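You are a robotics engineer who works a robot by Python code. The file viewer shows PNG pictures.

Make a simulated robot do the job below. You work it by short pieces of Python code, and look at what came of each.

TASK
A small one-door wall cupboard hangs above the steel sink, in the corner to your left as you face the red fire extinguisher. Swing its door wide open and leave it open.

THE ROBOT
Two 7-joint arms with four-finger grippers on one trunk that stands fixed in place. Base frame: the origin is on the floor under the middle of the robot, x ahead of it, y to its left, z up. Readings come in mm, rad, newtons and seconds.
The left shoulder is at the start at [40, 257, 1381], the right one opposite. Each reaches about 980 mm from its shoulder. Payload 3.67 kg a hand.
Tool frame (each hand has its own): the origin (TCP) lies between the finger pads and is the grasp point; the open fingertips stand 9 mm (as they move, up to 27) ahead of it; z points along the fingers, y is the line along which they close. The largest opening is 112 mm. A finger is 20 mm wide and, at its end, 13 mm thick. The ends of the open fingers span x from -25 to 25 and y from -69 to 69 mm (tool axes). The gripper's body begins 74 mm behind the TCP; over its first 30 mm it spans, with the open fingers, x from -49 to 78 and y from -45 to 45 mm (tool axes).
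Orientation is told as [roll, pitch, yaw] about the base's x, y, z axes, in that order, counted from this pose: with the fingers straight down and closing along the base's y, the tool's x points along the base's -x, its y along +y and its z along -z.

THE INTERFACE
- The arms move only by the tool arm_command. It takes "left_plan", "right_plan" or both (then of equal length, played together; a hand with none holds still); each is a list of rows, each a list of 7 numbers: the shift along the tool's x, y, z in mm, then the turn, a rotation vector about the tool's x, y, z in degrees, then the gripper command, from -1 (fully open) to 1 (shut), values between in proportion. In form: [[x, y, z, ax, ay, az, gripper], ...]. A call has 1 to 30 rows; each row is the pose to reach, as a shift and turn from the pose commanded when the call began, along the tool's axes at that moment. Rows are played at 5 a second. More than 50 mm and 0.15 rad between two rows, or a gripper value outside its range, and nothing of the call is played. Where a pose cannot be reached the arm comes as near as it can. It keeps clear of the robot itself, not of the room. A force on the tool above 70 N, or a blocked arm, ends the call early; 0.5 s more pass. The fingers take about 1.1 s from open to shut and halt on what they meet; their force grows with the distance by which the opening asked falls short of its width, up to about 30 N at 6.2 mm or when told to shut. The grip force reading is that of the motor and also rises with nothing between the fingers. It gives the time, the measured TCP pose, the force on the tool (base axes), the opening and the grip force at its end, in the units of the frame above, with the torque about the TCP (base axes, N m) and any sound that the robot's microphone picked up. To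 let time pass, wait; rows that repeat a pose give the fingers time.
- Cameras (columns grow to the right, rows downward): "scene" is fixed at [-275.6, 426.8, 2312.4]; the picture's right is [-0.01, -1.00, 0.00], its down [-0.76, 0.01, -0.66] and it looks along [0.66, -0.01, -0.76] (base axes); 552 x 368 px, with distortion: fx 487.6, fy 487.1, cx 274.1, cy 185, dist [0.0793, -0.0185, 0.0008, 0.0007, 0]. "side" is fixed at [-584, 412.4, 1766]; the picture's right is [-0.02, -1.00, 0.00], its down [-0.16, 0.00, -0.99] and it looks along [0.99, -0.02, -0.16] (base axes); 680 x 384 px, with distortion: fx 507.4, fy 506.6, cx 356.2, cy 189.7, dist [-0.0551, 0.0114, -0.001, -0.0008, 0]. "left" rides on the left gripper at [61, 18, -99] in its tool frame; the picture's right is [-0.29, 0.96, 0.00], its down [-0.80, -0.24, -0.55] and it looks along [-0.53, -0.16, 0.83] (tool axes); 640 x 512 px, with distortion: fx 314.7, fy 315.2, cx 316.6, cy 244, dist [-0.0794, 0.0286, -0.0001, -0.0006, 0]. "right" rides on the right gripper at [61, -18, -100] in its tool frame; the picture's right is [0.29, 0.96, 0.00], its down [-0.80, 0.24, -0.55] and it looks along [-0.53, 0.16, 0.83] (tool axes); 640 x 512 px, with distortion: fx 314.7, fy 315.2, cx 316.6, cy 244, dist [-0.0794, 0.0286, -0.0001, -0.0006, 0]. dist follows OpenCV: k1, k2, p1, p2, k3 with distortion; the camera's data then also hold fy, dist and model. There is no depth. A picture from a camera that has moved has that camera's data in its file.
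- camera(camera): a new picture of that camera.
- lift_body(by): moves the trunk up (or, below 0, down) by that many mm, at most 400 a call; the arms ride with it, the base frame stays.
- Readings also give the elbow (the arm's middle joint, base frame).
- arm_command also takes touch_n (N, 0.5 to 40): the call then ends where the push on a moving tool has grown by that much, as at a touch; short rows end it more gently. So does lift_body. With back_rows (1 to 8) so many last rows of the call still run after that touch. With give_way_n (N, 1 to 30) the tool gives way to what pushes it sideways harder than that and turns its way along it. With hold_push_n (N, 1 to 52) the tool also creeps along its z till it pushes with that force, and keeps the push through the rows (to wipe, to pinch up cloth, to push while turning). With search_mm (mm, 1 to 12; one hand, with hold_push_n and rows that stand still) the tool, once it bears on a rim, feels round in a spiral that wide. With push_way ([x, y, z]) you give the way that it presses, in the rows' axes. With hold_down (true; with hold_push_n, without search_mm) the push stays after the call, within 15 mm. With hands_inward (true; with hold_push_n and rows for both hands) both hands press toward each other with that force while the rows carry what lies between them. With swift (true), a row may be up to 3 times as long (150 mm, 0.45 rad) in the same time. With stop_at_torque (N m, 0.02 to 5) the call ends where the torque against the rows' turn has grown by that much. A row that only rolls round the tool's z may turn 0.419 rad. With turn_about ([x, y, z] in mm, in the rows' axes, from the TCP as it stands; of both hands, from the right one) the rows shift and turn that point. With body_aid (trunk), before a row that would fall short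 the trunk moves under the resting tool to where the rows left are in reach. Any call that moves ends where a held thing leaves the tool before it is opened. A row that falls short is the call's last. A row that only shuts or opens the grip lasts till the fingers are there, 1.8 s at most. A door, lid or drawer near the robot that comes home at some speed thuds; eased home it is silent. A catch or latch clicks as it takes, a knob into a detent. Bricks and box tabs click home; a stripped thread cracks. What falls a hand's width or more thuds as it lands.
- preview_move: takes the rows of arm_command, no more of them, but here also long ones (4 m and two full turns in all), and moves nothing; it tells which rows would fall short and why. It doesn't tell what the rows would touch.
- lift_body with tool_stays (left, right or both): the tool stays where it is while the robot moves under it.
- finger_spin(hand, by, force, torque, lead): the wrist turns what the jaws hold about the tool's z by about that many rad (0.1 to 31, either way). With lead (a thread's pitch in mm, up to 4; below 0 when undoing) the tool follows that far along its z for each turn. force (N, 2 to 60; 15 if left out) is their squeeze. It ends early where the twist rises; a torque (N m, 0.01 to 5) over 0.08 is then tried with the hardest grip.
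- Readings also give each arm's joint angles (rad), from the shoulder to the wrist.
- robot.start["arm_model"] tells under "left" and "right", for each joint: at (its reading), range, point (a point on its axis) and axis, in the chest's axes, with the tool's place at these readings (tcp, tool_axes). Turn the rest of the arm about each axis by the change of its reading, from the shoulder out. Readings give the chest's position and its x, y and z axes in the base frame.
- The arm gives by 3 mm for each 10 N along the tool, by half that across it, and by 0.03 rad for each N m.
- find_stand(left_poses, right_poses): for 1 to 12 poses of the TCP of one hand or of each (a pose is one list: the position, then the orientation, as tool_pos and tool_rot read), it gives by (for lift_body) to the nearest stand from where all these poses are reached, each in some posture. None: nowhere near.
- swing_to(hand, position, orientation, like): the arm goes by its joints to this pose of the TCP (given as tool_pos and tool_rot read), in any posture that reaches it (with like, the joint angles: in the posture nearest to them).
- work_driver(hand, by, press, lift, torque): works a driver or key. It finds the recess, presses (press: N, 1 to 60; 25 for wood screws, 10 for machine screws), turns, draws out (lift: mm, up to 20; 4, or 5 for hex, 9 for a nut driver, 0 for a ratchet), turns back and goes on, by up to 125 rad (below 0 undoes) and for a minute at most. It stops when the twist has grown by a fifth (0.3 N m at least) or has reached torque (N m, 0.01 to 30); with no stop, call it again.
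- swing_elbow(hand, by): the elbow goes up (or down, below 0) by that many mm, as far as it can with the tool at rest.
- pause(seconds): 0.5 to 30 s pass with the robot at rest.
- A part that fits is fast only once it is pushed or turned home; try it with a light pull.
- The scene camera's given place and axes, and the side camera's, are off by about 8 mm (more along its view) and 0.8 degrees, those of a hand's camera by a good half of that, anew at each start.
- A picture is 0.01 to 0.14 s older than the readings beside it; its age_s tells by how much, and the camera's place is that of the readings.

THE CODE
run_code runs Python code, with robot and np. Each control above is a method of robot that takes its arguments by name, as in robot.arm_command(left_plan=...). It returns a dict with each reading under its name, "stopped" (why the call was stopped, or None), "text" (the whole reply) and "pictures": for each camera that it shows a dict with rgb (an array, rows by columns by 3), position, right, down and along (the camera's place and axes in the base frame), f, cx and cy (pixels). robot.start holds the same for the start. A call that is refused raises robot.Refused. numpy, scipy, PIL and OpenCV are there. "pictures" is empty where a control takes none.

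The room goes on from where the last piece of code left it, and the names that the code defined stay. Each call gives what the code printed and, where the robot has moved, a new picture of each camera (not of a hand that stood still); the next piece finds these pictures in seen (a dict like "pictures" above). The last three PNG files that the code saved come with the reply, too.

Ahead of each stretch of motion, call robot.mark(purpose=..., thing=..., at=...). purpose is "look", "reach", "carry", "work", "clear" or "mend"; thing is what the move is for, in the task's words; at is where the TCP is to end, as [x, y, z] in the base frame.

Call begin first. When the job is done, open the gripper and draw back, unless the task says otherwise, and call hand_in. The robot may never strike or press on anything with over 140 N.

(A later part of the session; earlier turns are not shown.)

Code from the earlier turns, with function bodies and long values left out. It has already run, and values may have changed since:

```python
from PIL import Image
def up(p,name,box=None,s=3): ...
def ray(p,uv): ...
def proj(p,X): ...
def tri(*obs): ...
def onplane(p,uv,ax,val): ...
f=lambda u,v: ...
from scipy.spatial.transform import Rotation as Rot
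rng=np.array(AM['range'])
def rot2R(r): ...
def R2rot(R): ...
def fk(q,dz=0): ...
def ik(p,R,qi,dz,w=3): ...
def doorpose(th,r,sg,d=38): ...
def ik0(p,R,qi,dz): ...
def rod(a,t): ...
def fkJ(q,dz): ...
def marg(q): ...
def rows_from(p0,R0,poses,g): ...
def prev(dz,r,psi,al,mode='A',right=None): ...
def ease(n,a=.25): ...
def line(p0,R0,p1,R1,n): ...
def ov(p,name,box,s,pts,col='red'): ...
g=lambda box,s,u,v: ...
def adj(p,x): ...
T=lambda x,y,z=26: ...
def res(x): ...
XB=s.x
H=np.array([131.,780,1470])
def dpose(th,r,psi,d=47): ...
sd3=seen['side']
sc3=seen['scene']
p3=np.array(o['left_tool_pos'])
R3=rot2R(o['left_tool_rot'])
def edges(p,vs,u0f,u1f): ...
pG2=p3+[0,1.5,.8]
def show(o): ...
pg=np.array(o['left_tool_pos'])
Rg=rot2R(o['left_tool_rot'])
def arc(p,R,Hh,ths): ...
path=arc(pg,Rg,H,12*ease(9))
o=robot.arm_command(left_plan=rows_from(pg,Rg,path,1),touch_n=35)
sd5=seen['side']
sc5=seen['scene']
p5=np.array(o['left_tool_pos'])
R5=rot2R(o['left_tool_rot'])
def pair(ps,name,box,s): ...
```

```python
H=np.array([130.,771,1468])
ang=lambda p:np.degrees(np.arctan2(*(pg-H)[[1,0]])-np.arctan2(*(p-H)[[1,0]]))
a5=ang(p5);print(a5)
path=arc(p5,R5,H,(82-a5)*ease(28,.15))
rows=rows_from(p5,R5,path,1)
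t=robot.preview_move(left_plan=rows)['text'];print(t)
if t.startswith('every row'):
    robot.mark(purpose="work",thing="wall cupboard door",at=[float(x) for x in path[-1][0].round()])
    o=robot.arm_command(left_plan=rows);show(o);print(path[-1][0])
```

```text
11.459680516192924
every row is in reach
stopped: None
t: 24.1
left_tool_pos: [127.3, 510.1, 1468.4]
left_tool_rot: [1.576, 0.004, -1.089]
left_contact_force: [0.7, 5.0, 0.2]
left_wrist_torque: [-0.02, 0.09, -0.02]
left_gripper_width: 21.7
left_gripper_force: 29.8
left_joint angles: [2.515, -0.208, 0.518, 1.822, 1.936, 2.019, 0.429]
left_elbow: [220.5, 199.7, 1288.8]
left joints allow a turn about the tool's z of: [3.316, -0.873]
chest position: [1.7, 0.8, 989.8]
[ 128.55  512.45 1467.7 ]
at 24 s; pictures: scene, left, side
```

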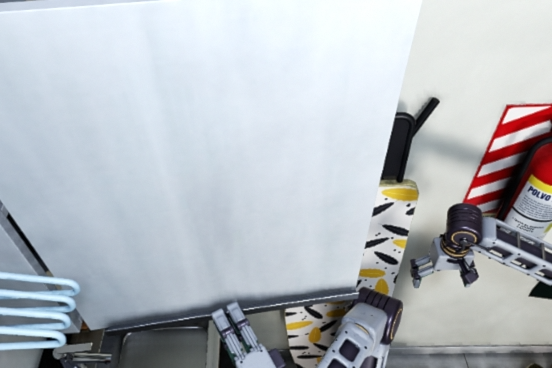

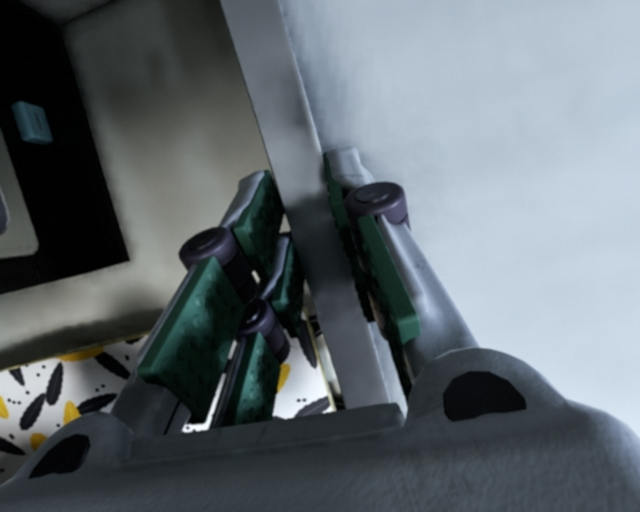

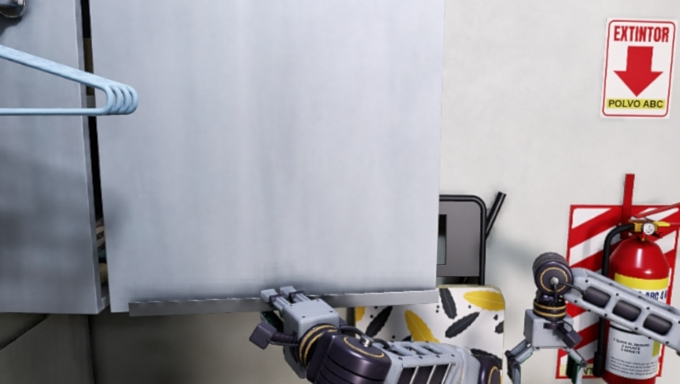

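```python
p6=np.array(o['left_tool_pos']);R6=rot2R(o['left_tool_rot']);a6=ang(p6);print(a6)
q6=np.array(o['left_joint angles'])
path=arc(p6,R6,H,np.arange(1,21))
print(robot.preview_move(left_plan=rows_from(p6,R6,path,1))['text'])
q=np.clip(q6,rng[:,0]+.02,rng[:,1]-.02)
def clear(q,th):
    pts=fk(q,-390)[2];Rz=Rot.from_euler('z',-th,degrees=True).as_matrix()
    L=np.array([pts[3]+(pts[4]-pts[3])*s for s in np.linspace(0,1,5)]+[pts[4]+(pts[5]-pts[4])*s for s in np.linspace(0,1,20)])
    l=(L-H)@Rz;return round(np.linalg.norm(l-np.clip(l,[0,-19,-9],[500,17,800]),axis=1).min()),pts[[3,4]].round().tolist()
for i,(p,R) in enumerate(path):
    q,e=ik0(p,R,q,-390)
    if i%2==1:print(round(a6+i+1),round(e,1),q,clear(q,a6+i+1))
```

```text
82.27207312967542
left hand would fall short: row 16, 17, 18, 19, 20 (row 16: joint 1, 6 at its end (1 is at the shoulder); short by 5.0 mm and 0.017 rad; another posture of the arm reaches the last pose; with body_aid the robot looks for a place from which the rows are in reach)
84 0.0 [ 2.58 -0.26  0.59  1.81  1.87  1.99  0.39] (98, [[199.0, 184.0, 1298.0], [117.0, 255.0, 1372.0]])
86 0.0 [ 2.64 -0.28  0.64  1.79  1.83  1.99  0.37] (94, [[181.0, 180.0, 1305.0], [100.0, 254.0, 1378.0]])
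88 0.0 [ 2.7  -0.29  0.68  1.77  1.79  1.99  0.35] (89, [[162.0, 176.0, 1312.0], [83.0, 254.0, 1383.0]])
90 0.0 [ 2.76 -0.3   0.73  1.75  1.76  1.99  0.33] (86, [[143.0, 173.0, 1318.0], [65.0, 254.0, 1387.0]])
92 0.0 [ 2.83 -0.31  0.78  1.72  1.72  1.99  0.31] (83, [[124.0, 172.0, 1323.0], [47.0, 256.0, 1391.0]])
94 0.0 [ 2.89 -0.31  0.82  1.7   1.68  1.99  0.3 ] (81, [[104.0, 172.0, 1328.0], [30.0, 258.0, 1393.0]])
96 0.4 [ 2.95 -0.31  0.87  1.67  1.65  1.99  0.29] (78, [[85.0, 172.0, 1331.0], [13.0, 261.0, 1396.0]])
98 13.7 [ 2.95 -0.31  0.87  1.68  1.66  1.99  0.28] (70, [[85.0, 174.0, 1331.0], [12.0, 263.0, 1395.0]])
100 26.9 [ 2.95 -0.3   0.87  1.68  1.67  1.99  0.28] (64, [[85.0, 175.0, 1332.0], [12.0, 265.0, 1394.0]])
102 40.1 [ 2.95 -0.3   0.87  1.69  1.68  1.99  0.28] (59, [[86.0, 177.0, 1332.0], [12.0, 267.0, 1394.0]])
at 24 s; pictures: scene, side
```

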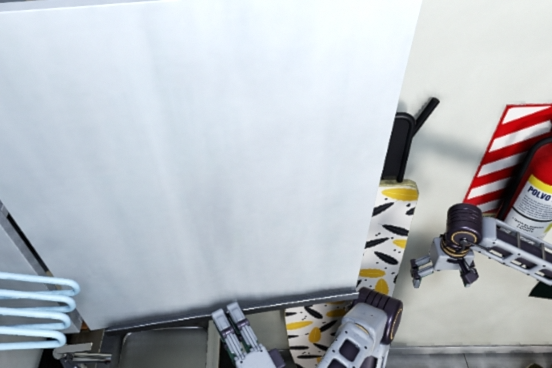

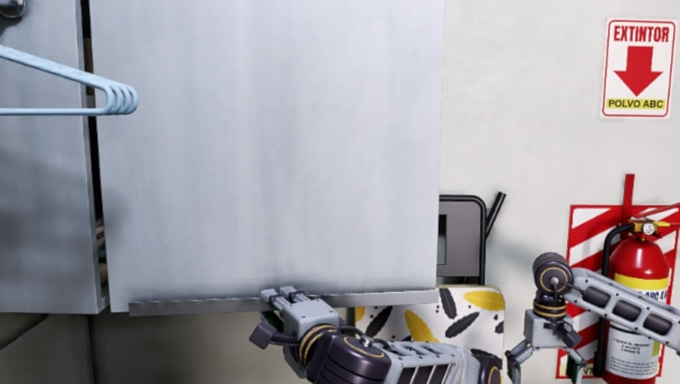

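```python
e_=ease(10);path=arc(p6,R6,H,(95-a6)*e_)
path=[(H+(p-H)*(1-1.5*s/260),R) for (p,R),s in zip(path,e_)]
robot.mark(purpose="work",thing="wall cupboard door",at=[float(x) for x in path[-1][0].round()])
o=robot.arm_command(left_plan=rows_from(p6,R6,path,1),touch_n=8);show(o);print(path[-1][0],ang(np.array(o['left_tool_pos'])))
```

```text
stopped: None
t: 27.2
left_tool_pos: [70.9, 516.4, 1467.6]
left_tool_rot: [1.57, 0.007, -1.315]
left_contact_force: [-0.8, 0.8, 0.3]
left_wrist_torque: [-0.03, 0.01, 0.05]
left_gripper_width: 21.7
left_gripper_force: 29.9
left_joint angles: [2.901, -0.293, 0.819, 1.674, 1.689, 2.014, 0.298]
left_elbow: [101.4, 180.8, 1332.5]
left joints allow a turn about the tool's z of: [3.316, -1.571]
chest position: [1.1, 0.3, 990.2]
[  70.23  518.57 1468.4 ] 94.74770742383808
at 27 s; pictures: scene, left, side
```

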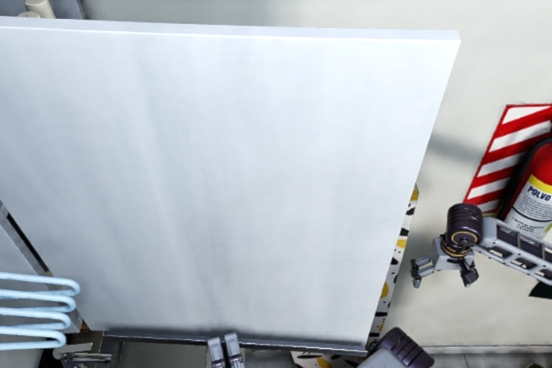

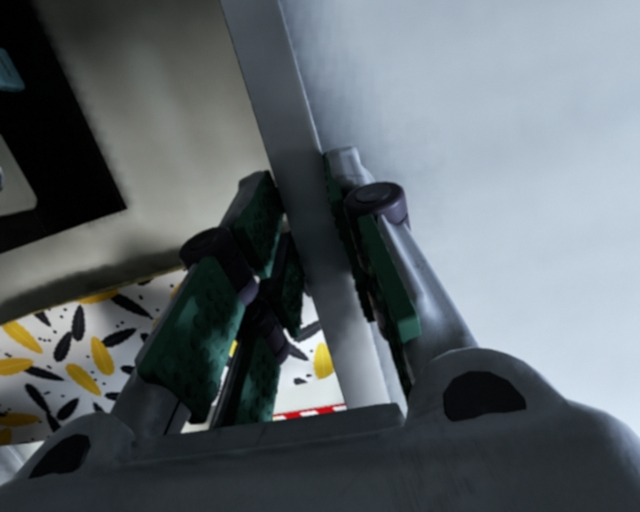

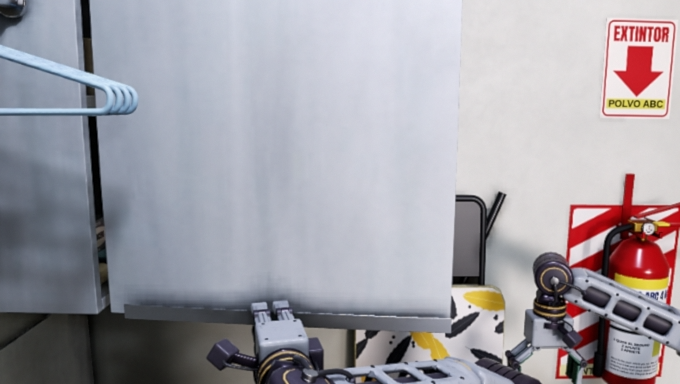

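```python
sd7=seen['side'];sc7=seen['scene']
p7=np.array(o['left_tool_pos']);R7=rot2R(o['left_tool_rot']);q=np.clip(np.array(o['left_joint angles']),rng[:,0]+.02,rng[:,1]-.02)
pE=np.array([-45,615,1462.]);RE=Rot.from_euler('z',40,degrees=True).as_matrix()@R7
path=line(p7,R7,pE,RE,10)
Rz=Rot.from_euler('z',-95,degrees=True).as_matrix()
for p,R in [(p7,R7)]+path:
    q,e=ik0(p,R,q,-390);print(q,round(e,1),clear(q,95),((p+R@[-25,0,26]-H)@Rz).round(1))
rows=rows_from(p7,R7,[(p7,R7)]+path,[0.0]+list(np.linspace(-.1,-1,10)))
print(robot.preview_move(left_plan=rows)['text'])
```

```text
[ 2.91 -0.32  0.85  1.68  1.66  1.99  0.29] 0.0 (80, [[96.0, 171.0, 1329.0], [23.0, 258.0, 1394.0]]) [273.6  -3.8  -0.6]
[ 2.91 -0.31  0.84  1.68  1.66  1.98  0.29] 0.0 (80, [[97.0, 171.0, 1329.0], [23.0, 259.0, 1394.0]]) [270.6  -6.8  -0.7]
[ 2.9  -0.31  0.81  1.68  1.65  1.95  0.28] 0.0 (80, [[99.0, 173.0, 1329.0], [22.0, 259.0, 1395.0]]) [261.7 -16.   -1.2]
[ 2.89 -0.29  0.78  1.68  1.64  1.9   0.28] 0.0 (80, [[102.0, 177.0, 1330.0], [22.0, 260.0, 1395.0]]) [247.5 -30.8  -1.9]
[ 2.88 -0.28  0.74  1.68  1.62  1.85  0.27] 0.0 (80, [[106.0, 181.0, 1330.0], [23.0, 261.0, 1394.0]]) [232.5 -46.6  -2.6]
[ 2.86 -0.26  0.7   1.69  1.62  1.79  0.26] 0.0 (78, [[110.0, 186.0, 1330.0], [25.0, 263.0, 1394.0]]) [217.4 -62.7  -3.4]
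[ 2.85 -0.24  0.67  1.69  1.61  1.73  0.26] 0.0 (77, [[115.0, 192.0, 1330.0], [28.0, 266.0, 1394.0]]) [202.3 -79.2  -4.1]
[ 2.83 -0.22  0.64  1.69  1.61  1.67  0.25] 0.0 (75, [[121.0, 198.0, 1330.0], [31.0, 270.0, 1394.0]]) [187.2 -96.   -4.9]
[ 2.81 -0.2   0.61  1.69  1.61  1.61  0.25] 0.0 (73, [[127.0, 205.0, 1329.0], [35.0, 275.0, 1393.0]]) [ 172.9 -112.2   -5.6]
[ 2.8  -0.19  0.6   1.7   1.61  1.57  0.25] 0.0 (72, [[131.0, 209.0, 1329.0], [38.0, 279.0, 1393.0]]) [ 163.8 -122.5   -6. ]
[ 2.8  -0.18  0.59  1.7   1.62  1.56  0.25] 0.0 (72, [[132.0, 211.0, 1329.0], [39.0, 280.0, 1393.0]]) [ 160.8 -126.    -6.2]
every row is in reach
at 27 s; pictures: scene, side
```

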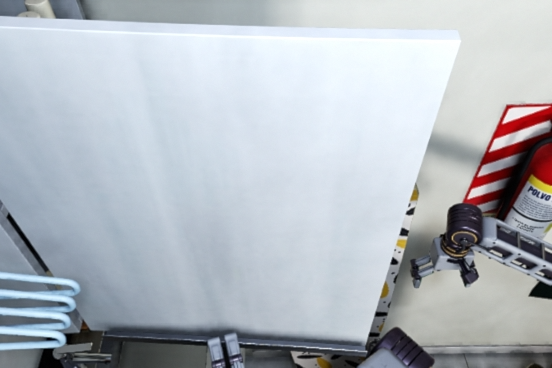

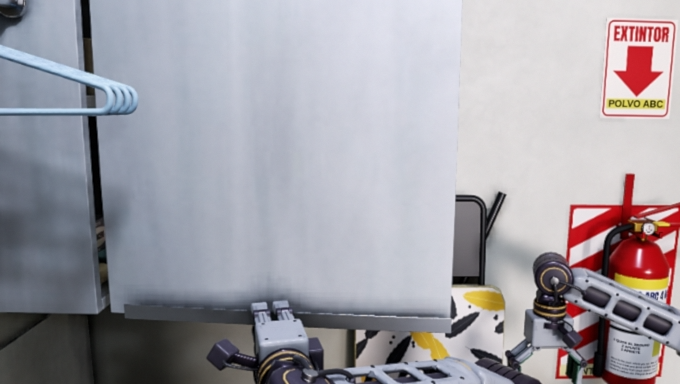

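```python
pE=np.array([-65,610,1410.])
path=[(np.r_[p[:2],p7[2]+(pE[2]-p7[2])*s**1.5],R) for (p,R),s in zip(line(p7,R7,pE,RE,11),ease(11))]
q=np.clip(np.array(o['left_joint angles']),rng[:,0]+.02,rng[:,1]-.02);cl=[]
for p,R in path:
    q,e=ik0(p,R,q,-390);cl.append(clear(q,95)[0])
rows=rows_from(p7,R7,[(p7,R7)]+path,[0.0]+list(np.linspace(-.1,-1,11)))
t=robot.preview_move(left_plan=rows)['text'];print(t,cl)
if t.startswith('every row') and min(cl)>=77:
    robot.mark(purpose="clear",thing="wall cupboard door",at=[float(x) for x in pE])
    o=robot.arm_command(left_plan=rows);show(o)
```

```text
every row is in reach [79, 80, 82, 83, 84, 85, 87, 88, 89, 90, 91]
stopped: None
t: 30.9
left_tool_pos: [-65.3, 611.7, 1408.0]
left_tool_rot: [1.571, 0.006, -0.616]
left_contact_force: [-0.3, -0.1, -0.5]
left_wrist_torque: [0.01, -0.03, 0.0]
left_gripper_width: 111.8
left_gripper_force: 0.0
left_joint angles: [2.777, -0.136, 0.524, 1.827, 1.649, 1.641, 0.122]
left_elbow: [139.3, 223.3, 1328.3]
left joints allow a turn about the tool's z of: [3.142, -2.793]
chest position: [1.0, 0.3, 990.2]
at 31 s; pictures: scene, left, side
```

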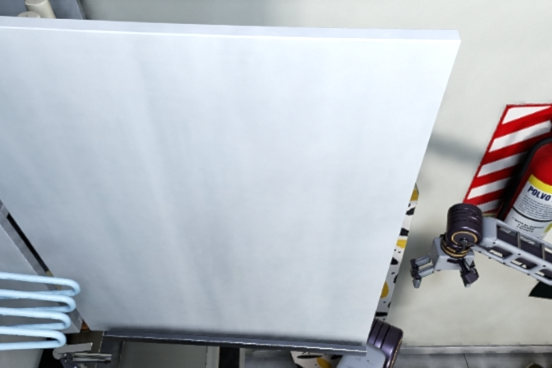

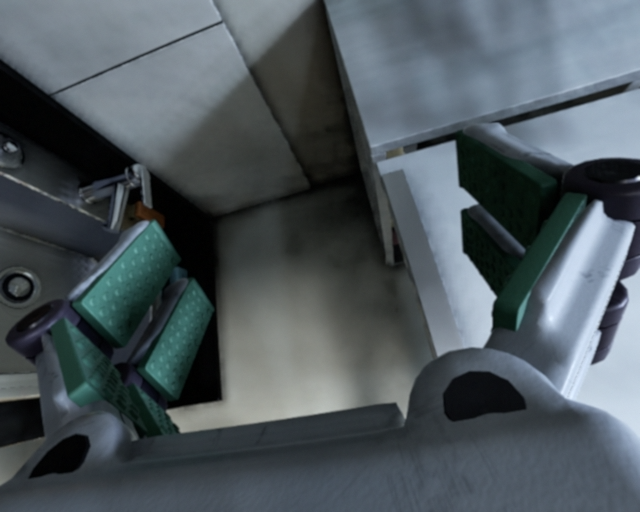

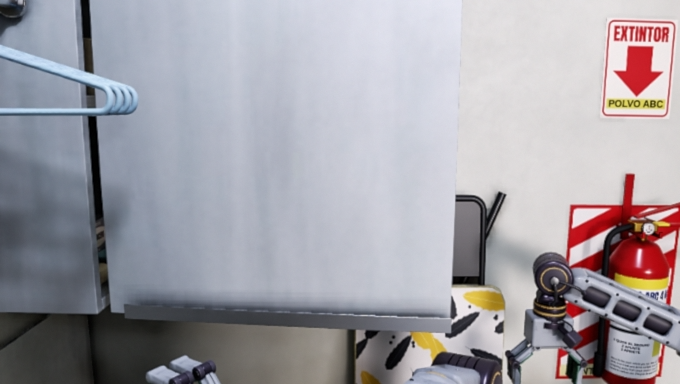

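```python
robot.pause(seconds=2)
a=robot.camera(camera='side')['pictures']['side'];b=robot.camera(camera='scene')['pictures']['scene']
for p in(sd7,a):
    gr=np.abs(np.gradient(p['rgb'][225:240].astype(float).mean((0,2))));print('free edge column',440+gr[440:470].argmax())
X,e=tri((adj(a,XB[:6]),(451,318)),(adj(b,XB[6:12]),(367,349)));print(X,e)
print('door angle',np.degrees(np.arctan2(752-771,628-130)-np.arctan2(X[1]-771,X[0]-130)))
```

```text
free edge column 454
free edge column 454
[  71.9  270.6 1474.9] [0.4, 0.4]
door angle 94.43786970970315
at 33 s; pictures: scene, side
```

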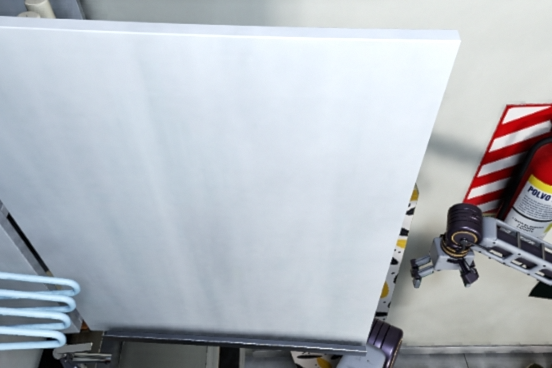

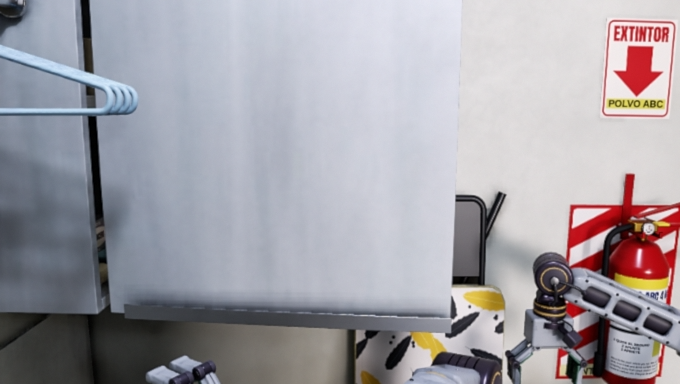

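Request:
hand_in()

```text
Handed in.
```

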